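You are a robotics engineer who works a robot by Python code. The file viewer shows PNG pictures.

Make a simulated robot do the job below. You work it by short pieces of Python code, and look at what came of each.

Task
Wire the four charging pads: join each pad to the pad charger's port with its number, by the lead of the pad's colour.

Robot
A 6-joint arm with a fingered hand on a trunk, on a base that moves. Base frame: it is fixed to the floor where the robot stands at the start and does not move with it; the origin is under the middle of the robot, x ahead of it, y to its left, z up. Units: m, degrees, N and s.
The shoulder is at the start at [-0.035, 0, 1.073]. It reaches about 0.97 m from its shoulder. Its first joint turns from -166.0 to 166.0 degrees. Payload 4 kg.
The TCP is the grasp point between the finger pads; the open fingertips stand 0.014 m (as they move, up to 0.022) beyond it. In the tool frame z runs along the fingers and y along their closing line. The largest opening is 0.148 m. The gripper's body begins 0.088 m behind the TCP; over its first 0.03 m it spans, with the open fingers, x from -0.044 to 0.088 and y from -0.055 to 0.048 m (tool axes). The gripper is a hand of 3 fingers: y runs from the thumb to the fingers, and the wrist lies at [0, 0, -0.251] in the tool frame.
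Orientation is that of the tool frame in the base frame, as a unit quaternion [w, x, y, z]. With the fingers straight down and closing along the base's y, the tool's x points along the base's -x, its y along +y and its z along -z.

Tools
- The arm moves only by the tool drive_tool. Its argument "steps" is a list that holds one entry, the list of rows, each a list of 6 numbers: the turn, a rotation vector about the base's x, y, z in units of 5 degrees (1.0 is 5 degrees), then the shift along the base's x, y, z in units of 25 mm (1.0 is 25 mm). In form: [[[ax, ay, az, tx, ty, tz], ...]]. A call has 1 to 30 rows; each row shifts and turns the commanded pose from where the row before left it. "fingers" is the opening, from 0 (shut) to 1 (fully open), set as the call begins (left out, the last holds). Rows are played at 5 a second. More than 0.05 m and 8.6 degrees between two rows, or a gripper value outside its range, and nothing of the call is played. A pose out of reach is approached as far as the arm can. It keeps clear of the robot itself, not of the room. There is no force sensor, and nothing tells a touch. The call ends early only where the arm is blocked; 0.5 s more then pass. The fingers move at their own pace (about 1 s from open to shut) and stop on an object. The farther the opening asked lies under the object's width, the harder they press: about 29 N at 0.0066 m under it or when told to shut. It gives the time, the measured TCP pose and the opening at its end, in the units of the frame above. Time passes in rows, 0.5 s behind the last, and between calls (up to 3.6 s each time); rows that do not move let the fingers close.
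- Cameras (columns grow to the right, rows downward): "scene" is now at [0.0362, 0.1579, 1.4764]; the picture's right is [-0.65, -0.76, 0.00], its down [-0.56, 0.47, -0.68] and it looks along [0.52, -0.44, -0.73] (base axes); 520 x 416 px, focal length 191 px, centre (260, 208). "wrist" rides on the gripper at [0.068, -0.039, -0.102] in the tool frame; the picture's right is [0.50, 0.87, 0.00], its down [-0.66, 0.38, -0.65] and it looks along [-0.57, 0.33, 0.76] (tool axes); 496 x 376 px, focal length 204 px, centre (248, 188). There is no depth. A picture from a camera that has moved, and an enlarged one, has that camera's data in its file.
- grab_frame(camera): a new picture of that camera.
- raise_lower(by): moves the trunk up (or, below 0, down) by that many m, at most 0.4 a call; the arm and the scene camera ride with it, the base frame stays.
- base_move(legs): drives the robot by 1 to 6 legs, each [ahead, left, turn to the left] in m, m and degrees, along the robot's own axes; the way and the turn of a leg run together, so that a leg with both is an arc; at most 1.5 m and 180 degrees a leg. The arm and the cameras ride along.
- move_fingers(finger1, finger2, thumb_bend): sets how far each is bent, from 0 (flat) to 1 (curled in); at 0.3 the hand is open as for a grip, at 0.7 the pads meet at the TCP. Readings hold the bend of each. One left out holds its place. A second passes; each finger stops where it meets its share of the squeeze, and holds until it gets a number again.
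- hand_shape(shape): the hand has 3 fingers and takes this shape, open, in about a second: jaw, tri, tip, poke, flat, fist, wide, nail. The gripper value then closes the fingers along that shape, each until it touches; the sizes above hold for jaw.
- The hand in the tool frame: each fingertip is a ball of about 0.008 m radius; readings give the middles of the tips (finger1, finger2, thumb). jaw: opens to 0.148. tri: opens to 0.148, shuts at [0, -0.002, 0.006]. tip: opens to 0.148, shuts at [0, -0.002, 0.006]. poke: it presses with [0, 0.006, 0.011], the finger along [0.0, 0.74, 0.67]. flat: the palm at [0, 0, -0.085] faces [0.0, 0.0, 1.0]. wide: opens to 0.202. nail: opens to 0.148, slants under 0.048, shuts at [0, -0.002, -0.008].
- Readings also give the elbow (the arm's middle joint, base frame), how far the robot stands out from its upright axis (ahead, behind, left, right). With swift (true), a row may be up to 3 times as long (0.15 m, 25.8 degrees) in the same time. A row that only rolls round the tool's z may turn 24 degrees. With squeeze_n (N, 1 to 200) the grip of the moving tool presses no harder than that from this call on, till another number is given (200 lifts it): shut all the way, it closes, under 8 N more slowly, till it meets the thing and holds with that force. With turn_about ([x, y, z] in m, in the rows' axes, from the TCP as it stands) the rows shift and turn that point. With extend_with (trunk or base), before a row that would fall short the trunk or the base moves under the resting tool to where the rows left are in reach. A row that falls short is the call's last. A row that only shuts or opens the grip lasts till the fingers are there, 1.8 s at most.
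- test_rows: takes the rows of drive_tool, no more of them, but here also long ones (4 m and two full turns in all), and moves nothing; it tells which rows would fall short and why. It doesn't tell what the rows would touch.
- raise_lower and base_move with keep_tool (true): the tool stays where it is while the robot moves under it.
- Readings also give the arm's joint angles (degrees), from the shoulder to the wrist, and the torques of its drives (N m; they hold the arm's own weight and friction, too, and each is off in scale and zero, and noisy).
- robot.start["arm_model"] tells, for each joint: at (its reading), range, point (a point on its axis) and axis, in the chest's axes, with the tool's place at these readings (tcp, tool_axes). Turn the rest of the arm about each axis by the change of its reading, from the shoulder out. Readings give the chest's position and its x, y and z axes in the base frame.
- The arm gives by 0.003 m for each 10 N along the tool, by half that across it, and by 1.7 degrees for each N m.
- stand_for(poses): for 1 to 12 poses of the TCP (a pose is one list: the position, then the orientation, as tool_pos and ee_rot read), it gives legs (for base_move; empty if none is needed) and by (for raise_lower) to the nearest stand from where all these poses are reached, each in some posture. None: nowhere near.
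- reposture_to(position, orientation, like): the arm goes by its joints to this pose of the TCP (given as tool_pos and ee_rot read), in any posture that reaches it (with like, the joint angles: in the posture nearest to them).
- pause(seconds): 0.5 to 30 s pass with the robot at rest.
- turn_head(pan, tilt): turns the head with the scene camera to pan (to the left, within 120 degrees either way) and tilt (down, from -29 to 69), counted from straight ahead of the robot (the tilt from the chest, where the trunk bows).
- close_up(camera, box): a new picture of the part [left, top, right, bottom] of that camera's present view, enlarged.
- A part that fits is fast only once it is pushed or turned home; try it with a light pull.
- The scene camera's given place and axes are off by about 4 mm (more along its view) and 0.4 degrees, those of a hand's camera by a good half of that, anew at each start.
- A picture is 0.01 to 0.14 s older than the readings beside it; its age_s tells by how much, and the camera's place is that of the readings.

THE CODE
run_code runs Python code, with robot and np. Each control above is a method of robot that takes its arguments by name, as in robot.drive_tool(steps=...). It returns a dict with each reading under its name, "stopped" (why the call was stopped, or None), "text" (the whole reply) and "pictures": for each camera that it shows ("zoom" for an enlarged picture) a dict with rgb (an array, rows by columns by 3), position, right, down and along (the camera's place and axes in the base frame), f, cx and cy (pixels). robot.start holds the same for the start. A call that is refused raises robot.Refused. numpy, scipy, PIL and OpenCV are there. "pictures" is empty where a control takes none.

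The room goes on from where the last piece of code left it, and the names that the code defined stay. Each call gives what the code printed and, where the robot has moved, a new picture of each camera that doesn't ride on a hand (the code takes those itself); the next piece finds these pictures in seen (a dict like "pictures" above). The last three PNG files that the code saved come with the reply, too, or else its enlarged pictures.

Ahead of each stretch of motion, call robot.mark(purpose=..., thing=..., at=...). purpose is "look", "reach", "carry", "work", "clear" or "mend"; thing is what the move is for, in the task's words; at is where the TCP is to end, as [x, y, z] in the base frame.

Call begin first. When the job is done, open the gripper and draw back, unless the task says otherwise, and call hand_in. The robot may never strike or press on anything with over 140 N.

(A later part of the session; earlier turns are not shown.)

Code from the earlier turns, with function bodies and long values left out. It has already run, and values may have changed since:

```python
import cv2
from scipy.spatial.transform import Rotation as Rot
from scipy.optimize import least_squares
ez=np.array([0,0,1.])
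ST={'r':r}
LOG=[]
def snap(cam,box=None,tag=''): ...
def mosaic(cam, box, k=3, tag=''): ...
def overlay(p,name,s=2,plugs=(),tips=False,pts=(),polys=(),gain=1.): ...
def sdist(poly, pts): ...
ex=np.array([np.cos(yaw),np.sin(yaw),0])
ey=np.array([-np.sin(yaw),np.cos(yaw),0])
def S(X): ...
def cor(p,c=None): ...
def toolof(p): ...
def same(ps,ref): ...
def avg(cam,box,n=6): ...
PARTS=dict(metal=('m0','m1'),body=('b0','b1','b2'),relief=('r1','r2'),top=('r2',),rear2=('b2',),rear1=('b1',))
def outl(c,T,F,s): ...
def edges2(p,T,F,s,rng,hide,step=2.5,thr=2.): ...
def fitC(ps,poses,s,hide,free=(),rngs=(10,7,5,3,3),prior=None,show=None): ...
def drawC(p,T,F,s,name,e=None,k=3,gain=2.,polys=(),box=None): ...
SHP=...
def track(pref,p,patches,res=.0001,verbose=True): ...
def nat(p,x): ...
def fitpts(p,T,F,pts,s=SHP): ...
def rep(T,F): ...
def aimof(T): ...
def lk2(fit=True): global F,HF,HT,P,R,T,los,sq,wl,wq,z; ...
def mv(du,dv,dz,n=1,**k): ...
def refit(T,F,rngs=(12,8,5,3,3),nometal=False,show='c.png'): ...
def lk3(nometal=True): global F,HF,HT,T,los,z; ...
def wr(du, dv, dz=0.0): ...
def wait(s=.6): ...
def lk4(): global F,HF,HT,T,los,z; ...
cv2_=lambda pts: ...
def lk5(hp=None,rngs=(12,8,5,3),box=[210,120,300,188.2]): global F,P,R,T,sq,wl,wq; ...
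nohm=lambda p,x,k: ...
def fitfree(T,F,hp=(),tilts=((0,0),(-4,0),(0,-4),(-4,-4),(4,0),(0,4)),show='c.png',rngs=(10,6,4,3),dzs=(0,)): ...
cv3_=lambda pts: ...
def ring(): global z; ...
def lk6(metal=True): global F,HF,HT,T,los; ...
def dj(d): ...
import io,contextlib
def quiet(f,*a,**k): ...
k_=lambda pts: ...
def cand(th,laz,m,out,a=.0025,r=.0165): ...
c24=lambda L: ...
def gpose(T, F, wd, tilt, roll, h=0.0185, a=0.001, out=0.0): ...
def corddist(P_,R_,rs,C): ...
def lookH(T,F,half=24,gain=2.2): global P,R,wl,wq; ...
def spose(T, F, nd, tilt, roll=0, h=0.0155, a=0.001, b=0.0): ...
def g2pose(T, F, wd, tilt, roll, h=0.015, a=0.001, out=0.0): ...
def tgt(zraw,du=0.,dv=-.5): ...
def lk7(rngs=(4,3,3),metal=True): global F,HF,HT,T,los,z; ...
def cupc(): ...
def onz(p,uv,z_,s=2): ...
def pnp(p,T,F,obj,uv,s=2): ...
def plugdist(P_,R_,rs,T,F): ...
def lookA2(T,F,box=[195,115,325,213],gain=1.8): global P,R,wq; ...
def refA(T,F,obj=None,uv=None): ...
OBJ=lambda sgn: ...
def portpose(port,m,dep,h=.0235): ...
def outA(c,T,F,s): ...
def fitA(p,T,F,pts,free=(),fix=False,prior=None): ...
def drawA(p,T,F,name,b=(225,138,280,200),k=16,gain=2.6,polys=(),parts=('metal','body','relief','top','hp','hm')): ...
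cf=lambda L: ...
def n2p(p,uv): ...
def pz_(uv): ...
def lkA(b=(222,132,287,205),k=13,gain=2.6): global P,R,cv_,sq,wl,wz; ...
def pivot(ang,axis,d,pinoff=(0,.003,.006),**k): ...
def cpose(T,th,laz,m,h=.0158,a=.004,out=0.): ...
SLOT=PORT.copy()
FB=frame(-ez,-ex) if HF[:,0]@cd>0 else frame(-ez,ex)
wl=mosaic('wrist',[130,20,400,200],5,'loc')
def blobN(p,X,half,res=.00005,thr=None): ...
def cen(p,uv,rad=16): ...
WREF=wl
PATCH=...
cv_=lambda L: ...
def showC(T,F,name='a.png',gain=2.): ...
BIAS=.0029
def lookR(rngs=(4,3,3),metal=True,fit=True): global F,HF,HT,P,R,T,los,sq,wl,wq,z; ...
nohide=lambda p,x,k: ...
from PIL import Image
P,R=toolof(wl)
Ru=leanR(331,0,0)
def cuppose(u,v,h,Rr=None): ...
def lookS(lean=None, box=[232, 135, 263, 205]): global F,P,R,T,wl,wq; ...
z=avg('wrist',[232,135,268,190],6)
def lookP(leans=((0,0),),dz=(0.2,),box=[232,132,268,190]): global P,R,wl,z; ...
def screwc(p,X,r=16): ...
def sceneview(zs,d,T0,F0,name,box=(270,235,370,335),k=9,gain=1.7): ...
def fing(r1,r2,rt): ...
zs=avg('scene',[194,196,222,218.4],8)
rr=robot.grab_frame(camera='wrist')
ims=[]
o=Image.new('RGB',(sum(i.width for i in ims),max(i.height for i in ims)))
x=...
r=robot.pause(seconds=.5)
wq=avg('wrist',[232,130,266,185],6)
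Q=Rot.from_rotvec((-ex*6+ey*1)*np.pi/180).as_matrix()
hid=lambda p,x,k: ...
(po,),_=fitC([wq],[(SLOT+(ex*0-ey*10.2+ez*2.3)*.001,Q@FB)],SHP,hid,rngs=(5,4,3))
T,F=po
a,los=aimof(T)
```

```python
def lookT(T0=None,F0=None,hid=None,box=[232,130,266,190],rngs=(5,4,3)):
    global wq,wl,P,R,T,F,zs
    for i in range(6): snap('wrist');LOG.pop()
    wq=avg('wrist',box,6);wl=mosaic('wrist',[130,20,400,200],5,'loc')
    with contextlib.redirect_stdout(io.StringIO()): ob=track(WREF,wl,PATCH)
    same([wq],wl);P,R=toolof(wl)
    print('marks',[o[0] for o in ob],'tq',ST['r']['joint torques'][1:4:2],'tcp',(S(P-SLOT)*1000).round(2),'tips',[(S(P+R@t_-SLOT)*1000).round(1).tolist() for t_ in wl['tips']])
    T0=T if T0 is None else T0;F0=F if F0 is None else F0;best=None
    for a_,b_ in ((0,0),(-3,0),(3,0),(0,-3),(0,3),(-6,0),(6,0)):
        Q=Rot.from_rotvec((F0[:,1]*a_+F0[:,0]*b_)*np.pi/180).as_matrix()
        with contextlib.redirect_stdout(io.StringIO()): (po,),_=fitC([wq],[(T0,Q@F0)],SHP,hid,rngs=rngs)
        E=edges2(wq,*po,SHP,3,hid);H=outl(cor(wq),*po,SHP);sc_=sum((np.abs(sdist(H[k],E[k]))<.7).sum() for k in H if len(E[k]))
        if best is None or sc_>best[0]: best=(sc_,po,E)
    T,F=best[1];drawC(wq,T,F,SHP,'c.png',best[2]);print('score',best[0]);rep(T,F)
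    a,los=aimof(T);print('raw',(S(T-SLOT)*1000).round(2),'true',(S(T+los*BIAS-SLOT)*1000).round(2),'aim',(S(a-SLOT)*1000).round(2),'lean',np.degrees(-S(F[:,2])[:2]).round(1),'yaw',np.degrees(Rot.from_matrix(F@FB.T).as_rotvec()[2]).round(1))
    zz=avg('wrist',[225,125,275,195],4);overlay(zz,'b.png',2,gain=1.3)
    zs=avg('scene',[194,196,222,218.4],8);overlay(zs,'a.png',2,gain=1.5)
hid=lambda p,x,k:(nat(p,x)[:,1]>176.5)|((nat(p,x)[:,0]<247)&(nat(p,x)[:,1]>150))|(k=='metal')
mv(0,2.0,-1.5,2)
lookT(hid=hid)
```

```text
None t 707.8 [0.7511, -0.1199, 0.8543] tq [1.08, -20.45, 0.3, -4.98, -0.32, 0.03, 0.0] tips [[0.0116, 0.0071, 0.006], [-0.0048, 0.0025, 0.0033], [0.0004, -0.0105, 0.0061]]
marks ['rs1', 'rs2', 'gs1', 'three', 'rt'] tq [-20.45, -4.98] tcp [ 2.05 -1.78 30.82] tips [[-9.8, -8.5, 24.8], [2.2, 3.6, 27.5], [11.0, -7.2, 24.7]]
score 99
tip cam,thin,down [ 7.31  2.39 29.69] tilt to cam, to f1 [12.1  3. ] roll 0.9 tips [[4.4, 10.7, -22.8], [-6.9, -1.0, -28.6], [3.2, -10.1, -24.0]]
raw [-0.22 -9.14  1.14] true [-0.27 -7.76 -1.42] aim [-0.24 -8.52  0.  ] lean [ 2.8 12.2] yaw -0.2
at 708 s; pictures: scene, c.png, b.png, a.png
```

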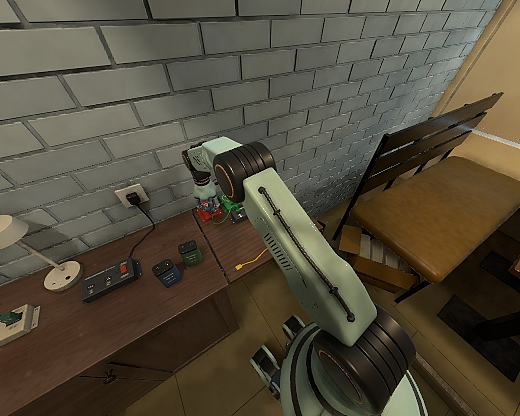

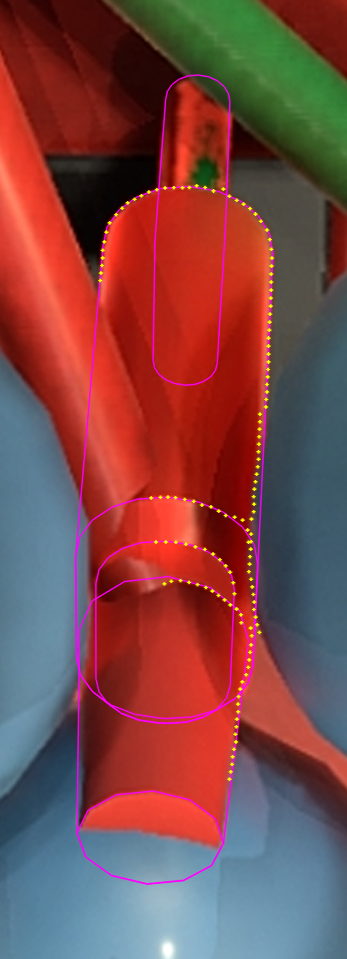

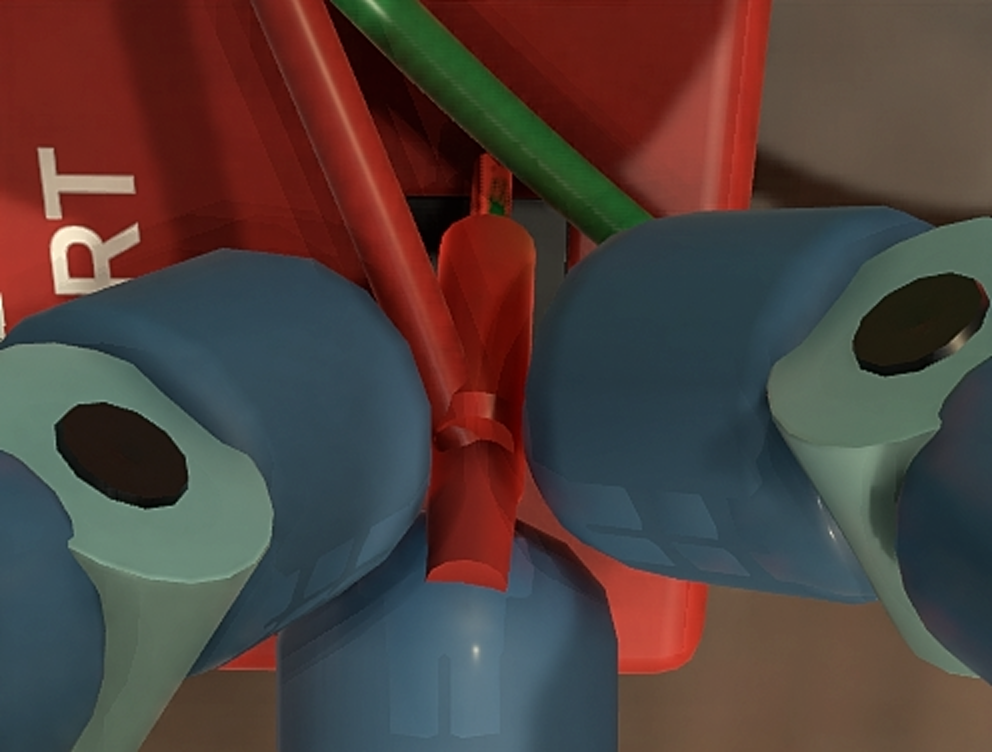

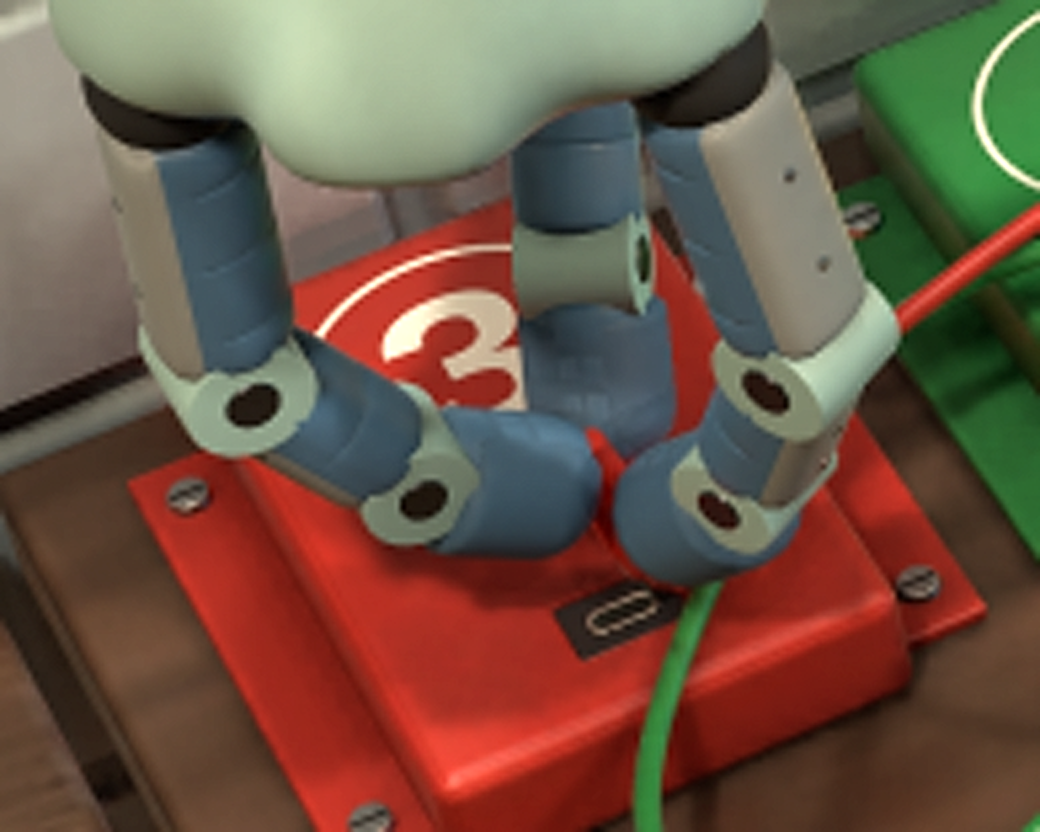

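```python
r=robot.drive_tool(steps=[[[0]*6]],squeeze_n=6);ST['r']=r;print(r['shape'],r['bend'],r['fingertips'],r['joint torques'])
r=robot.move_fingers(finger1=.72,thumb_bend=.72);ST['r']=r;print(r['t'],r['bend'],r['fingertips'],r['joint torques'])
r=robot.pause(seconds=.5);ST['r']=r;print(r['t'],r['bend'],r['fingertips'],r['joint torques'])
lookT(hid=hid)
```

```text
fingers [0.67, 0.71, 0.69] [[0.0116, 0.0071, 0.006], [-0.0061, 0.0019, 0.0031], [0.0004, -0.0105, 0.0061]] [1.84, -20.2, 0.19, -5.41, -0.3, -0.07, -0.02]
709.0 [0.67, 0.71, 0.69] [[0.0109, 0.0068, 0.0061], [-0.0061, 0.0037, 0.0032], [0.0006, -0.0082, 0.005]] [1.64, -20.13, 0.03, -5.26, -0.31, -0.1, -0.04]
709.5 [0.67, 0.71, 0.7] [[0.0109, 0.0068, 0.0061], [-0.0061, 0.0037, 0.0032], [0.0003, -0.0062, 0.0049]] [1.51, -20.43, 0.08, -5.28, -0.22, -0.07, 0.0]
marks ['rs1', 'rs2', 'gs1', 'three', 'rt'] tq [-20.43, -5.28] tcp [ 1.98 -1.75 30.82] tips [[-9.3, -8.0, 24.7], [1.7, 5.4, 27.6], [7.3, -5.0, 25.9]]
score 65
tip cam,thin,down [ 7.66  2.25 27.61] tilt to cam, to f1 [10.2  0.4] roll -2.1 tips [[1.9, 9.3, -21.4], [-10.1, -2.3, -26.7], [0.1, -7.3, -23.2]]
raw [-0.15 -9.45  3.21] true [-0.2  -8.06  0.67] aim [-0.21 -7.69  0.  ] lean [ 0.3 10.2] yaw 3.0
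at 710 s; pictures: scene, c.png, b.png, a.png
```

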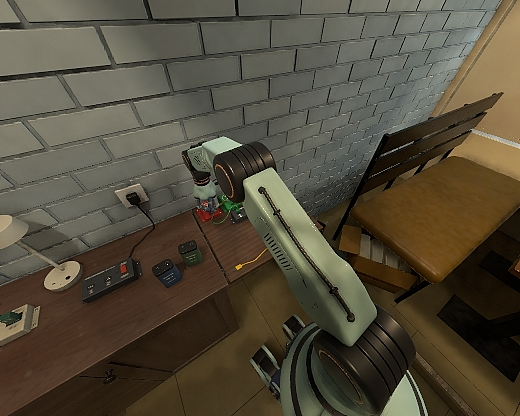

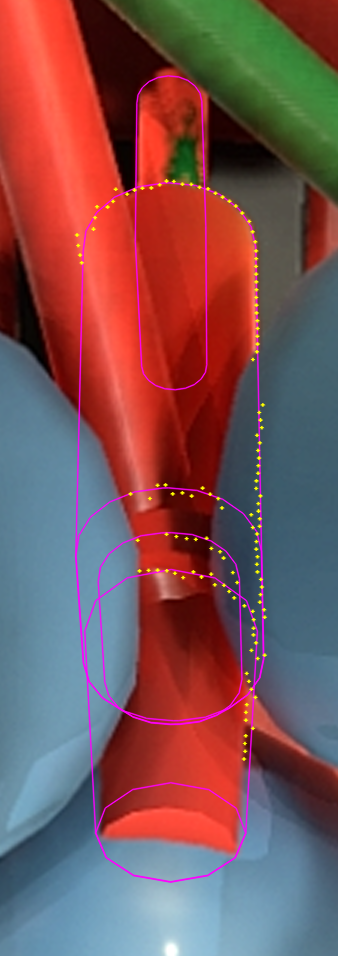

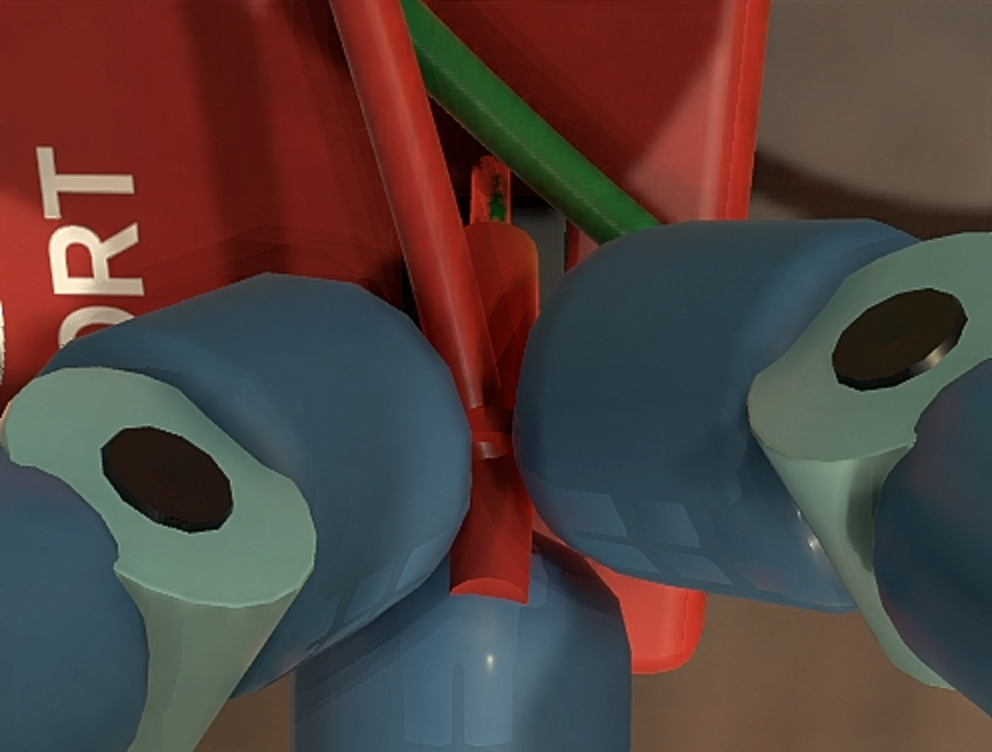

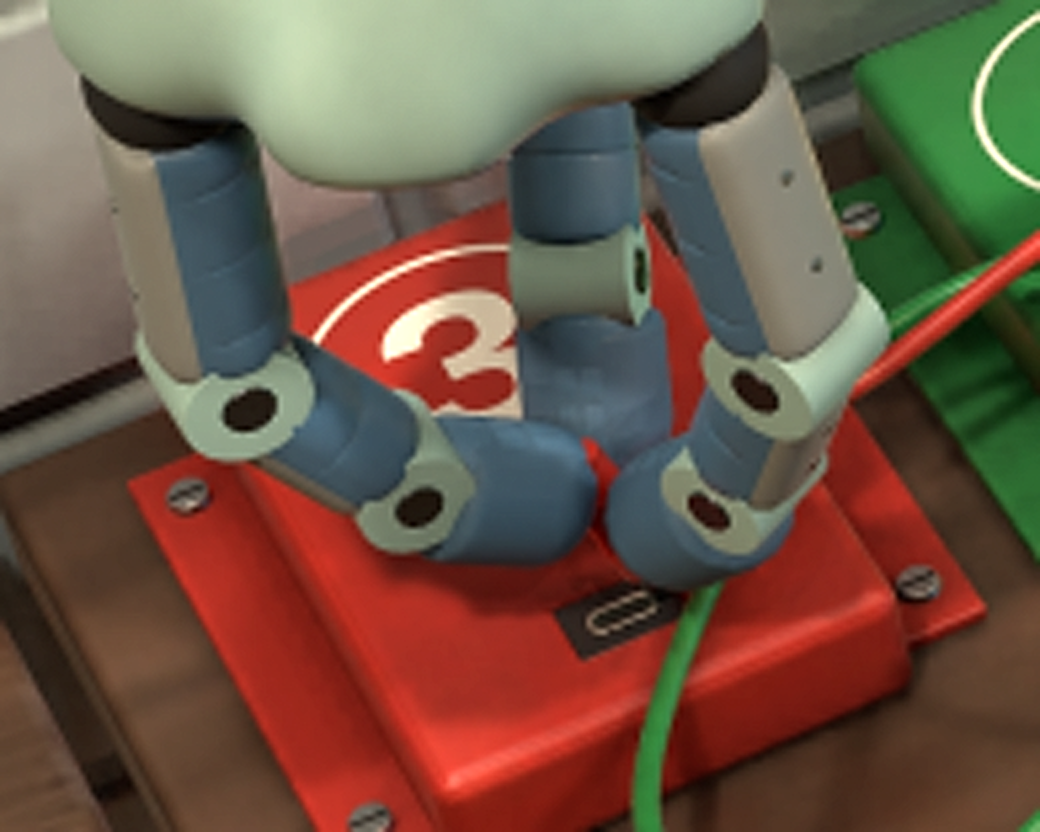

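```python
def mf(**k):
    r=robot.move_fingers(**k);ST['r']=r;t=np.array(r['fingertips'])*1000
    print(r['stopped'],'t',r['t'],k,'bend',r['bend'],'r',np.hypot(t[:,0],t[:,1]).round(1),'z',t[:,2].round(1),'tq',r['joint torques'][1:4:2]);return r
mf(finger2=.655)
hid2=lambda p,x,k:((nat(p,x)[:,1]>154)&(nat(p,x)[:,1]<171))|((nat(p,x)[:,0]<248)&(nat(p,x)[:,1]>143)&(nat(p,x)[:,1]<171))|(k=='metal')
lookT(SLOT+(-ex*.2-ey*9.5+ez*3.0)*.001,Rot.from_rotvec(-ex*np.radians(13)).as_matrix()@FB,hid=hid2)
```

```text
None t 710.4 {'finger2': 0.655} bend [0.66, 0.69, 0.72] r [15.5 11.4  5.2] z [6.9 2.5 4.2] tq [-21.95, -6.47]
marks ['rs1', 'rs2', 'gs1', 'three', 'rt'] tq [-21.95, -6.47] tcp [ 1.89 -2.34 29.55] tips [[-12.0, -9.2, 22.7], [-0.0, 8.9, 27.0], [6.7, -4.1, 25.3]]
score 57
tip cam,thin,down [ 6.34  1.88 27.82] tilt to cam, to f1 [13.9  3. ] roll 14.1 tips [[8.3, 11.5, -19.6], [-10.3, 3.9, -28.8], [0.1, -5.6, -24.3]]
raw [ 0.04 -8.74  1.74] true [-0.   -7.33 -0.8 ] aim [ 0.01 -7.78  0.  ] lean [ 2.9 14. ] yaw -12.9
at 710 s; pictures: scene, c.png, b.png, a.png
```

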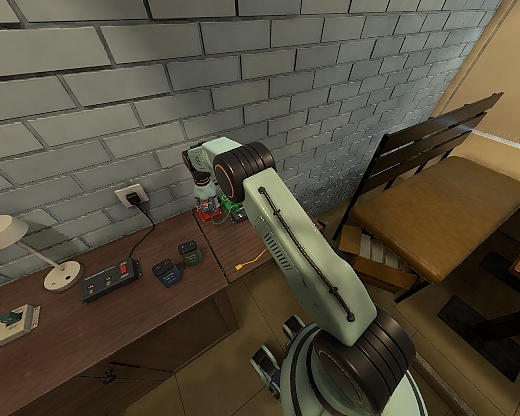

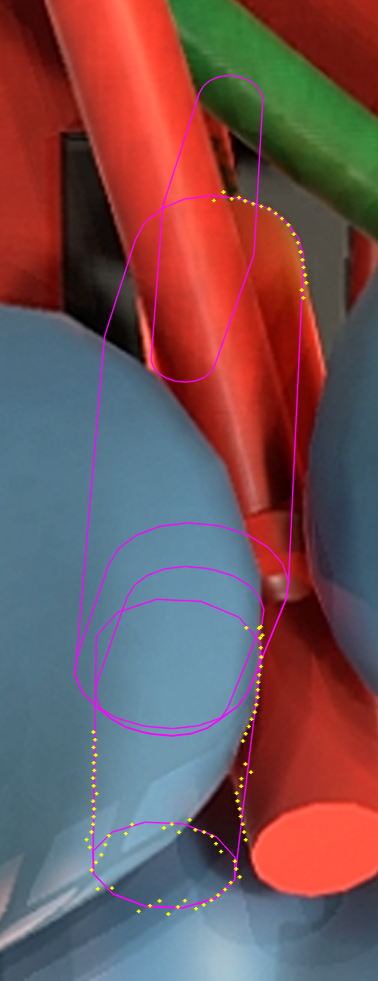

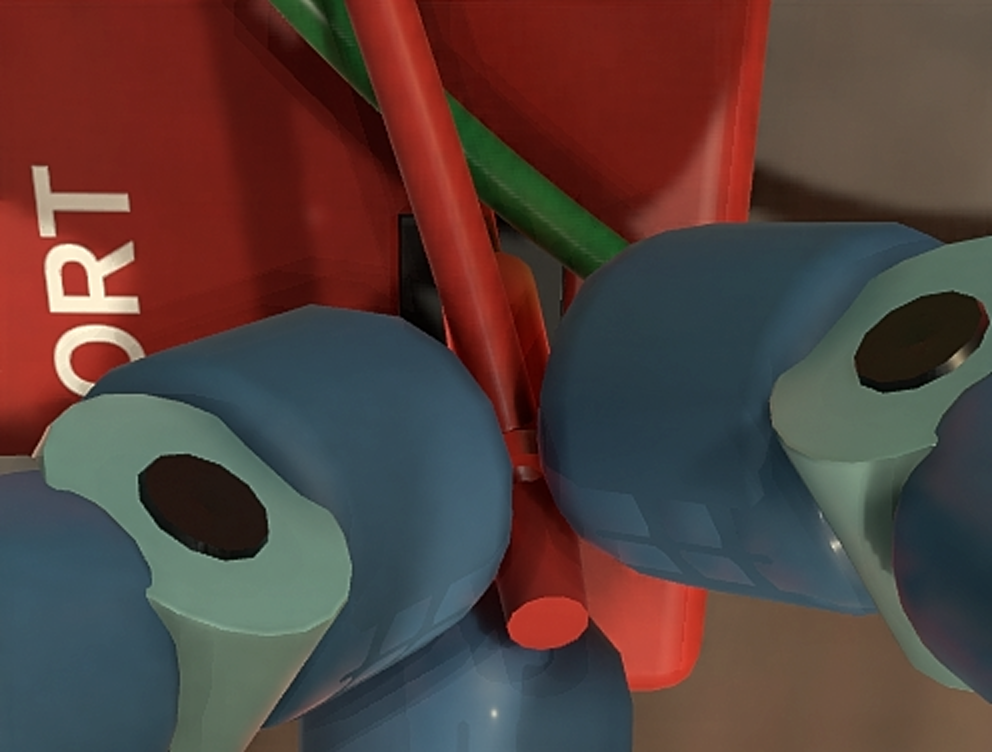

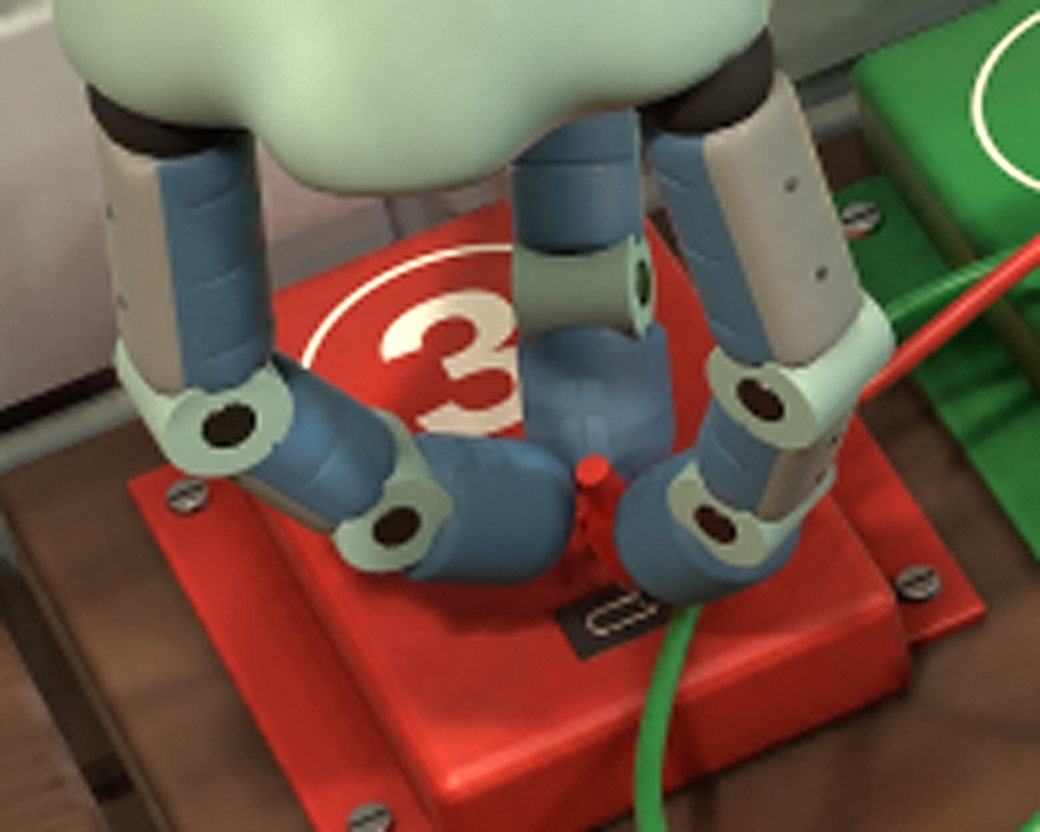

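```python
r=robot.pause(seconds=.5);ST['r']=r;print(r['t'],r['bend'],r['fingertips'],r['joint torques'])
hid3=lambda p,x,k:((nat(p,x)[:,1]>150)&(nat(p,x)[:,1]<173))|((nat(p,x)[:,0]<250.3)&(nat(p,x)[:,1]<174))|(k=='metal')
Q=Rot.from_rotvec((-ex*16-ey*6)*np.pi/180).as_matrix()
lookT(SLOT+(-ex*.1-ey*9.0+ez*2.6)*.001,Q@FB,hid=hid3)
```

```text
710.9 [0.66, 0.69, 0.72] [[0.0127, 0.0088, 0.0069], [-0.0102, 0.0073, 0.0028], [-0.0006, -0.0037, 0.0043]] [0.8, -22.46, 0.09, -6.57, 0.03, -0.23, -0.04]
marks ['rs1', 'rs2', 'gs1', 'three', 'rt'] tq [-22.46, -6.57] tcp [ 2.02 -2.04 29.47] tips [[-11.8, -8.9, 22.6], [0.6, 10.4, 26.7], [5.5, -3.3, 25.2]]
score 68
tip cam,thin,down [ 6.47  1.22 26.78] tilt to cam, to f1 [10.7 -8.5] roll 4.2 tips [[4.6, 9.4, -21.2], [-14.3, -3.0, -26.8], [-1.4, -8.0, -22.1]]
raw [ 0.84 -8.53  2.69] true [ 0.81 -7.12  0.16] aim [ 0.81 -7.03  0.  ] lean [-8.5 10.6] yaw -2.3
at 711 s; pictures: scene, c.png, b.png, a.png
```

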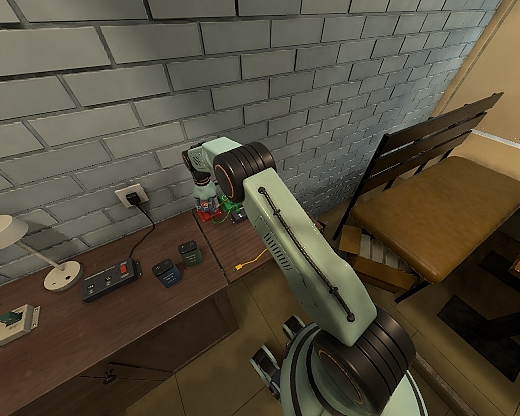

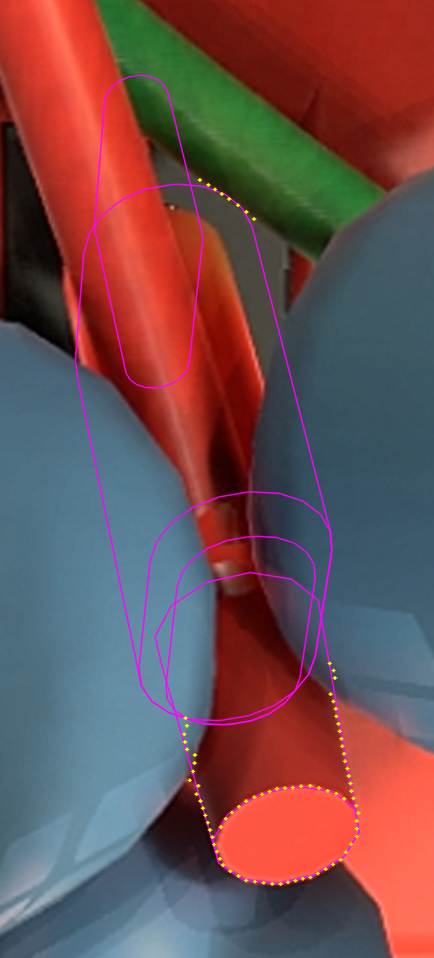

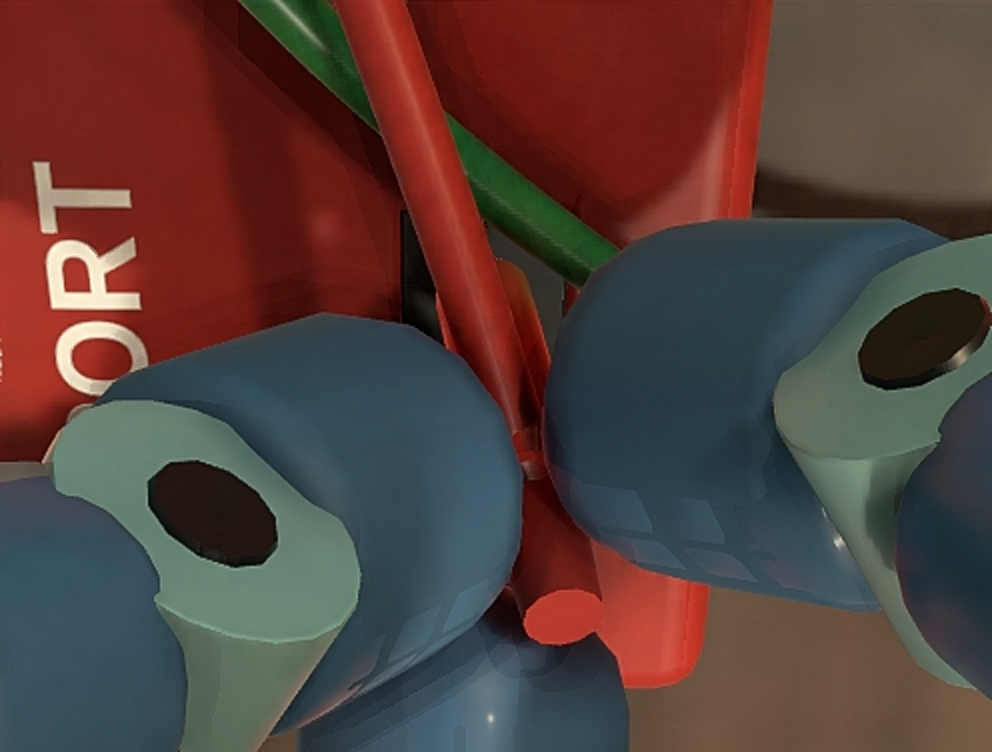

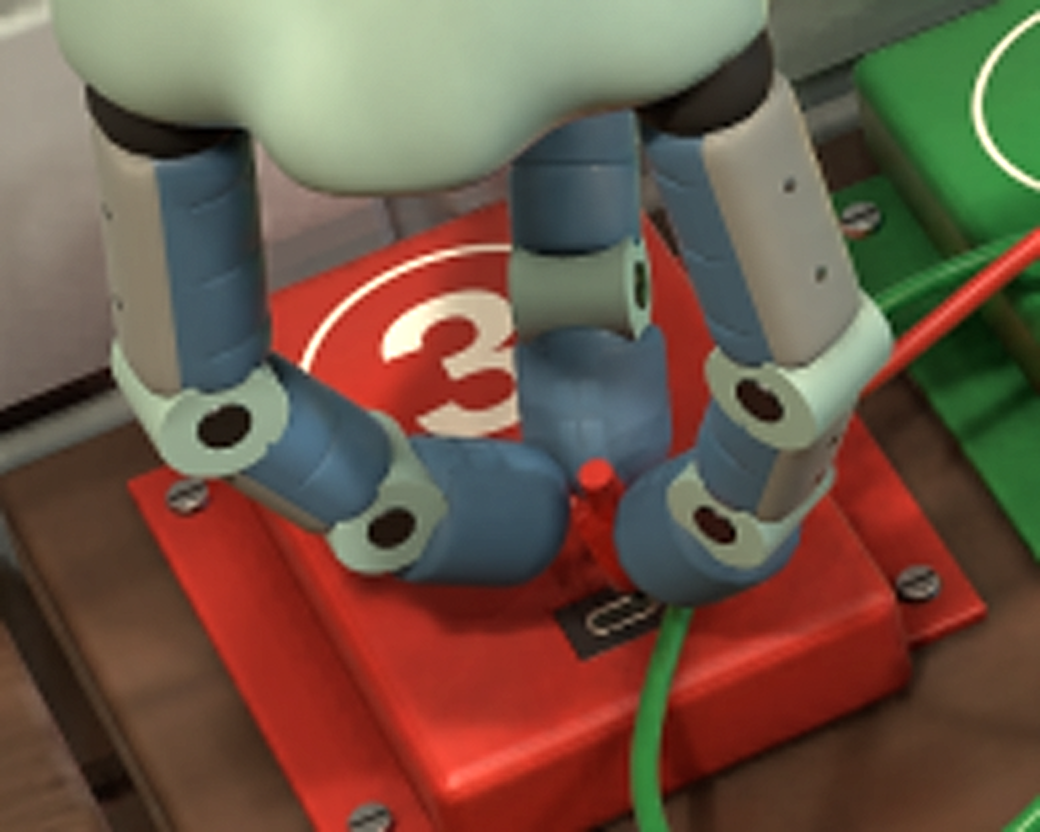

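```python
wq=avg('wrist',[236,130,266,186],8);same([wq],wl)
k=3;im=cv2.resize(np.clip(wq['rgb']*1.5,0,255).astype(np.uint8),None,fx=k,fy=k,interpolation=cv2.INTER_CUBIC)
print(wq['rgb'].shape,nat(wq,np.array([[0,0],[wq['rgb'].shape[1],wq['rgb'].shape[0]]],float)))
x0=int(wq['rgb'].shape[1]/2-90)*k
Image.fromarray(im[:,x0:x0+190*k]).save('b.png');print(x0)
```

```text
(376, 496, 3) [[214.0567 130.003 ]
 [287.9306 186.0042]]
474
at 711 s; pictures: b.png
```

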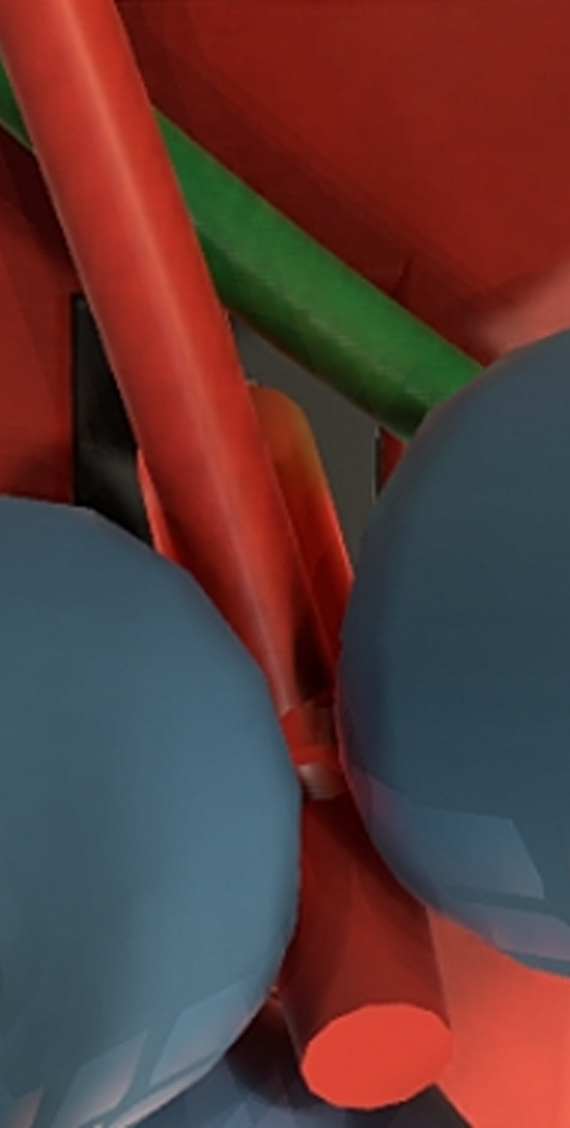

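```python
print(PARTS)
def fitman(p,T,F,pts,k,x0,y0=0,pw=.05):
    c=cor(p);E={n:(np.array(v,float)+[x0,y0])/k for n,v in pts.items()}
    def un(x):
        Q=Rot.from_rotvec(x[3:]*.05).as_matrix();C=T-F[:,2]*.025;F2=Q@F;return C+x[:3]*1e-3+F2[:,2]*.025,F2
    def f(x):
        H=outl(c,*un(x),SHP);return np.concatenate([x*pw]+[sdist(H[n],e) for n,e in E.items()])
    sol=least_squares(f,np.zeros(6),jac=lambda x:np.array([(f(x+e*4e-3)-f(x-e*4e-3))/8e-3 for e in np.eye(6)]).T);print('rms',sol.fun[6:].std().round(2));return un(sol.x)
def say(T,F):
    a,los=aimof(T);print('raw',(S(T-SLOT)*1000).round(2),'true',(S(T+los*BIAS-SLOT)*1000).round(2),'aim',(S(a-SLOT)*1000).round(2),'lean',np.degrees(-S(F[:,2])[:2]).round(1),'yaw',np.degrees(Rot.from_matrix(F@FB.T).as_rotvec()[2]).round(1))
ks=list(PARTS);print(ks)
```

```text
{'metal': ('m0', 'm1'), 'body': ('b0', 'b1', 'b2'), 'relief': ('r1', 'r2'), 'top': ('r2',), 'rear2': ('b2',), 'rear1': ('b1',)}
['metal', 'body', 'relief', 'top', 'rear2', 'rear1']
at 711 s; pictures: none, as the robot has not moved
```

```python
pts={'body':[(258,384),(283,390),(300,410),(315,450),(335,520),(350,575),(139,455),(147,510),(158,552)],
 'top':[(302,1066),(320,1030),(360,1008),(400,1004),(438,1016),(451,1042),(437,1078),(400,1102),(355,1108),(316,1094)],
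 'relief':[(429,912),(440,975),(283,1000),(293,1040)],
 'rear1':[(300,708),(325,706)],'rear2':[(300,762),(325,762)]}
for y0 in (-15,0,15):
    T_,F_=fitman(wq,T,Rot.from_rotvec(ez*np.radians(y0)).as_matrix()@F,pts,3,474);say(T_,F_)
T,F=T_,F_;rep(T,F);drawC(wq,T,F,SHP,'c.png')
```

```text
rms 1.09
raw [ 0.96 -5.57 -1.17] true [ 0.93 -4.14 -3.7 ] aim [ 0.98 -6.23  0.  ] lean [-9.3 11.1] yaw 14.6
rms 1.09
raw [ 0.96 -5.57 -1.17] true [ 0.93 -4.14 -3.7 ] aim [ 0.98 -6.23  0.  ] lean [-9.3 11.1] yaw 14.6
rms 1.09
raw [ 0.96 -5.56 -1.19] true [ 0.93 -4.14 -3.71] aim [ 0.98 -6.23  0.  ] lean [-9.3 11.1] yaw 14.5
tip cam,thin,down [ 3.5   1.04 30.66] tilt to cam, to f1 [11.3 -9.2] roll -12.8 tips [[5.6, 10.6, -24.5], [-8.8, -6.8, -30.1], [5.0, -7.8, -25.2]]
at 711 s; pictures: c.png
```

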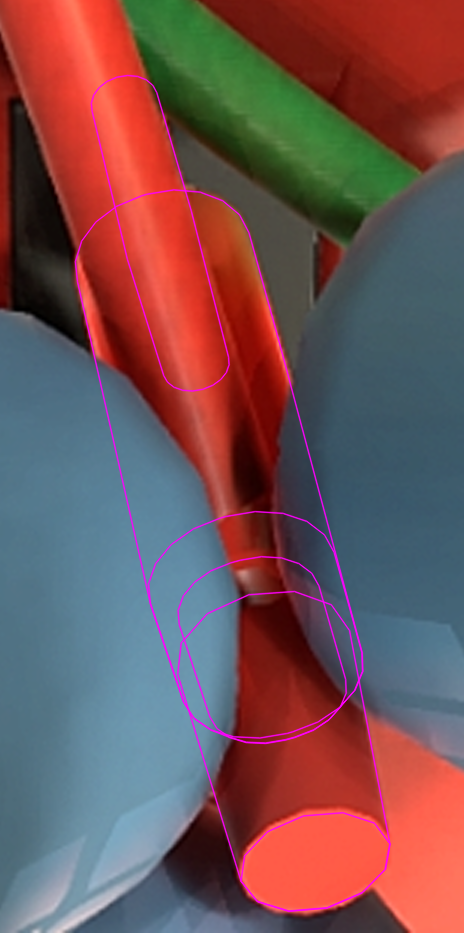

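```python
a,los=aimof(T);T=T-los*(.003-(T-SLOT)[2])/(-los[2]);say(T,F);HT=R.T@(T-P);HF=R.T@F
mv(0,0,3.6,3)
for i in range(6): snap('wrist');LOG.pop()
def lookU(hid,rngs=(4,3),fit=True):
    global wl,P,R,HT,HF,T,F
    wl=mosaic('wrist',[130,20,400,200],5,'loc')
    with contextlib.redirect_stdout(io.StringIO()): ob=track(WREF,wl,PATCH)
    P,R=toolof(wl);T0,F0=P+R@HT,R@HF;print('if unchanged:');say(T0,F0)
    lookT(T0,F0,hid=hid,rngs=rngs,box=[232,128,268,190]);drawC(wq,T0,F0,SHP,'d.png')
    ims=[Image.open('d.png'),Image.open('c.png')];o=Image.new('RGB',(sum(i.width for i in ims),max(i.height for i in ims)));x=0
    for i in ims:o.paste(i,(x,0));x+=i.width
    zz=Image.open('b.png').copy();za=Image.open('a.png').copy();o.save('c.png');zz.save('b.png');za.save('a.png')
    if not fit: T,F=T0,F0
lookU(hid3,fit=False)
```

```text
raw [ 1.01 -7.93  3.  ] true [ 0.98 -6.5   0.48] aim [ 0.98 -6.23  0.  ] lean [-9.3 11.1] yaw 14.5
None t 712.0 [0.7502, -0.1209, 0.8573] tq [0.91, -21.8, 0.09, -6.03, -0.1, 0.04, -0.01] tips [[0.0103, 0.0045, 0.0065], [-0.0133, 0.0095, 0.0041], [-0.0005, -0.0073, 0.0047]]
if unchanged:
raw [ 1.42 -8.11  6.83] true [ 1.4  -6.65  4.32] aim [ 1.36 -4.14  0.  ] lean [-9.4 11.1] yaw 14.5
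marks ['rs1', 'rs2', 'gs1', 'three', 'rt'] tq [-21.8, -6.03] tcp [ 2.36 -2.23 33.3 ] tips [[-6.6, -9.1, 26.8], [0.5, 14.0, 29.2], [9.0, -5.3, 28.6]]
score 26
tip cam,thin,down [ 4.54  2.11 26.42] tilt to cam, to f1 [13.6 -8.6] roll -21.0 tips [[5.0, 6.2, -19.6], [-12.3, -9.4, -26.3], [7.8, -9.7, -19.9]]
raw [ 0.33 -6.81  6.88] true [ 0.28 -5.36  4.37] aim [ 0.2  -2.84  0.  ] lean [-8.8 13.4] yaw 22.3
at 712 s; pictures: scene, c.png, b.png, a.png
```

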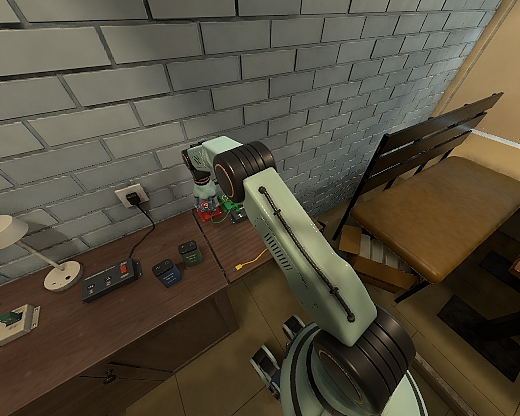

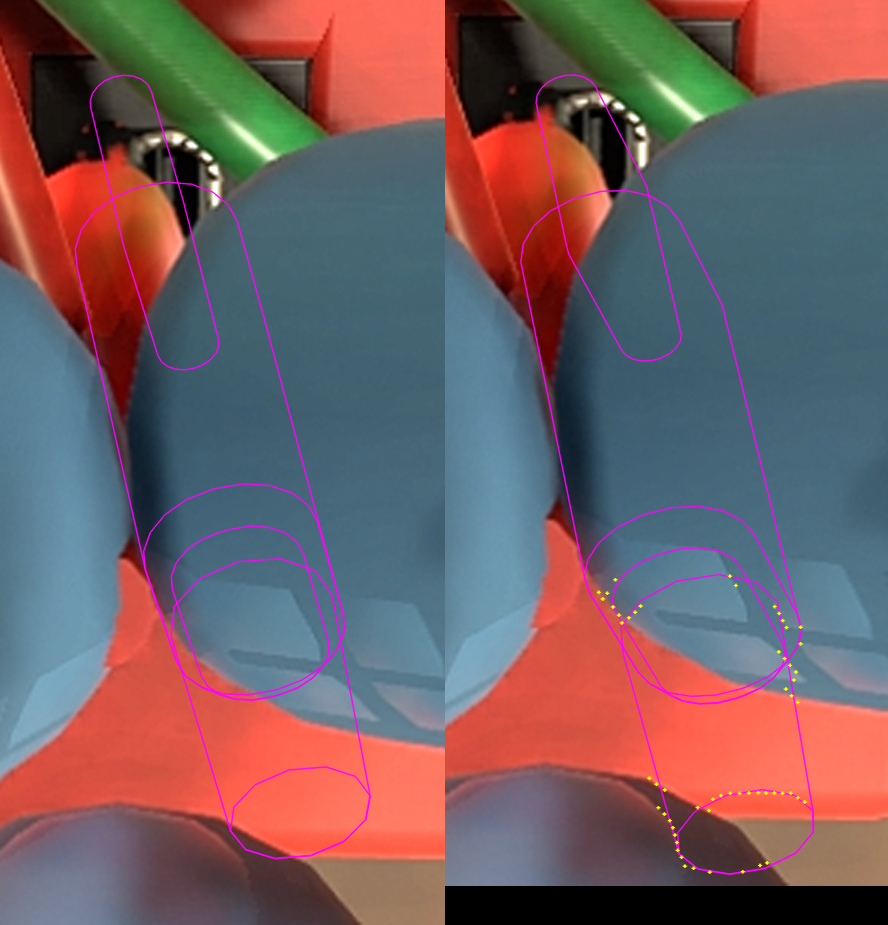

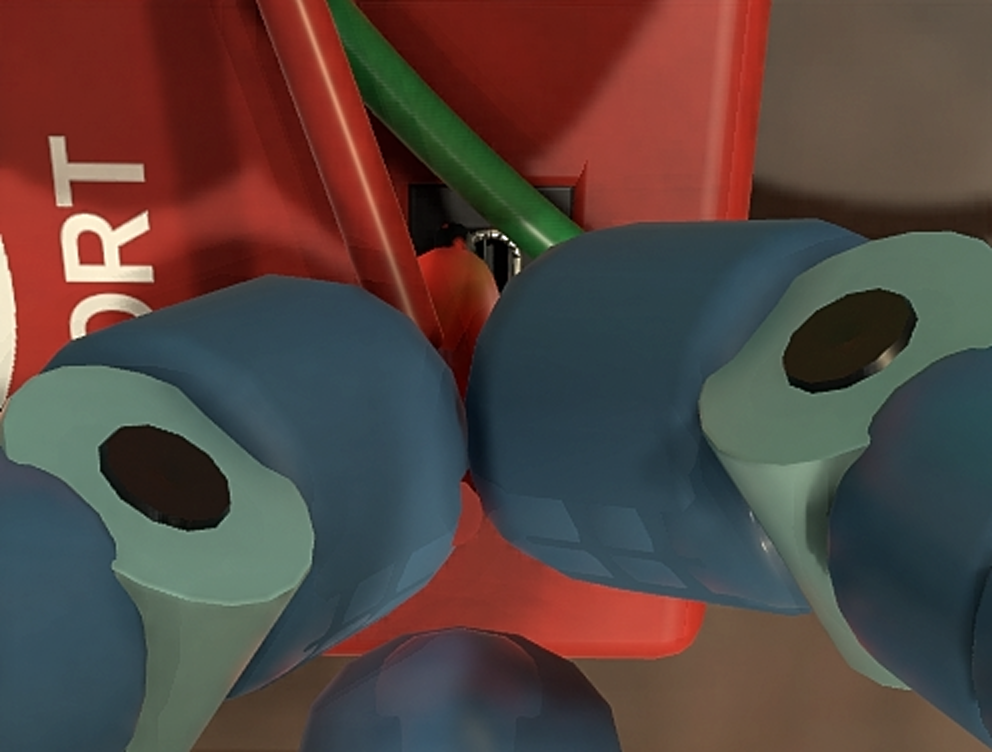

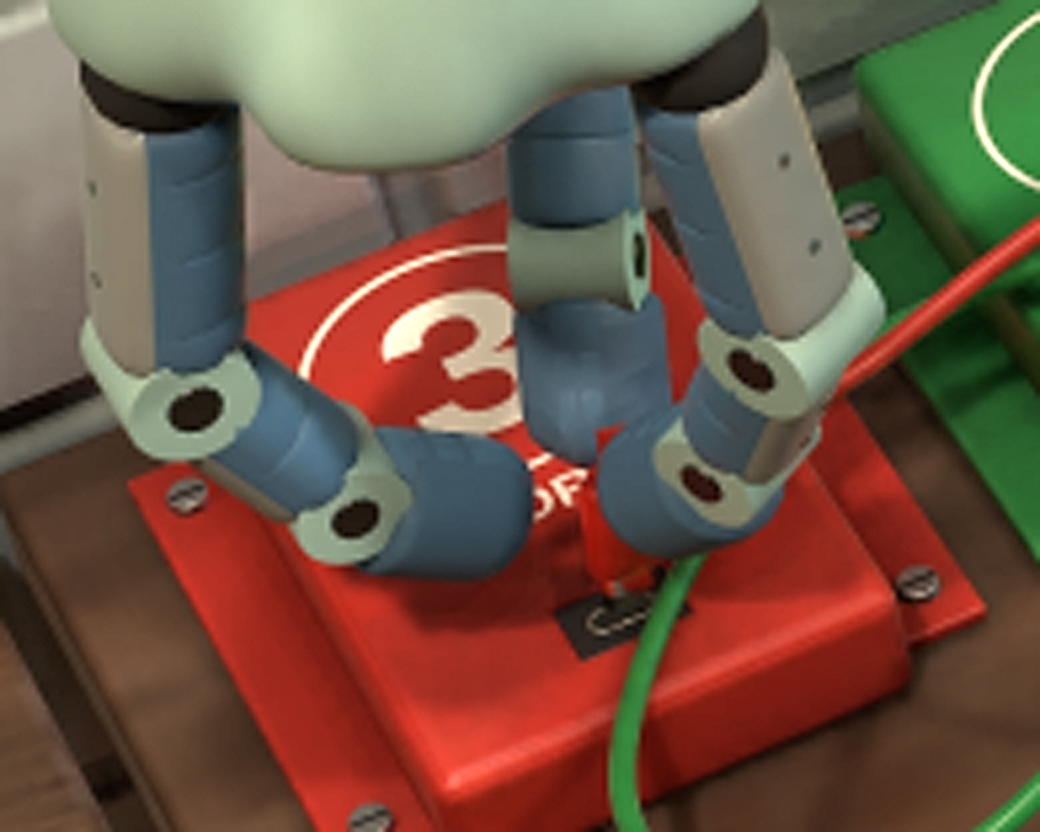

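```python
wq=avg('wrist',[233,132,263,182],8);same([wq],wl)
k=3;im=cv2.resize(np.clip(wq['rgb']*1.8,0,255).astype(np.uint8),None,fx=k,fy=k,interpolation=cv2.INTER_CUBIC)
x0=int(wq['rgb'].shape[1]/2-100)*k;print(x0)
Image.fromarray(im[:,x0:x0+200*k]).save('b.png')
ims=[]
for (du,dv,lu,lv,yw) in ((2.4,-2.5,0,-6,15),(2.4,-2.5,0,-9,0),(2.8,-3.5,-1,-5,30)):
    Q=Rot.from_rotvec((-ex*lv+ey*lu)*np.pi/180).as_matrix()@Rot.from_rotvec(ez*np.radians(yw)).as_matrix();drawC(wq,SLOT+(ex*du+ey*dv+ez*2.6)*.001,Q@FB,SHP,'t.png');ims.append(Image.open('t.png').copy())
o=Image.new('RGB',(sum(i.width for i in ims),max(i.height for i in ims)));x=0
for i in ims:o.paste(i,(x,0));x+=i.width
o.save('c.png')
Q=Rot.from_rotvec((ex*6)*np.pi/180).as_matrix()@Rot.from_rotvec(ez*np.radians(15)).as_matrix()
sceneview(zs,np.array([0.,0.]),SLOT+(ex*2.4-ey*1.2+ez*0)*.001,Q@FB,'a.png',box=(255,205,375,335),k=7)
```

```text
444
at 712 s; pictures: t.png, c.png, a.png
```

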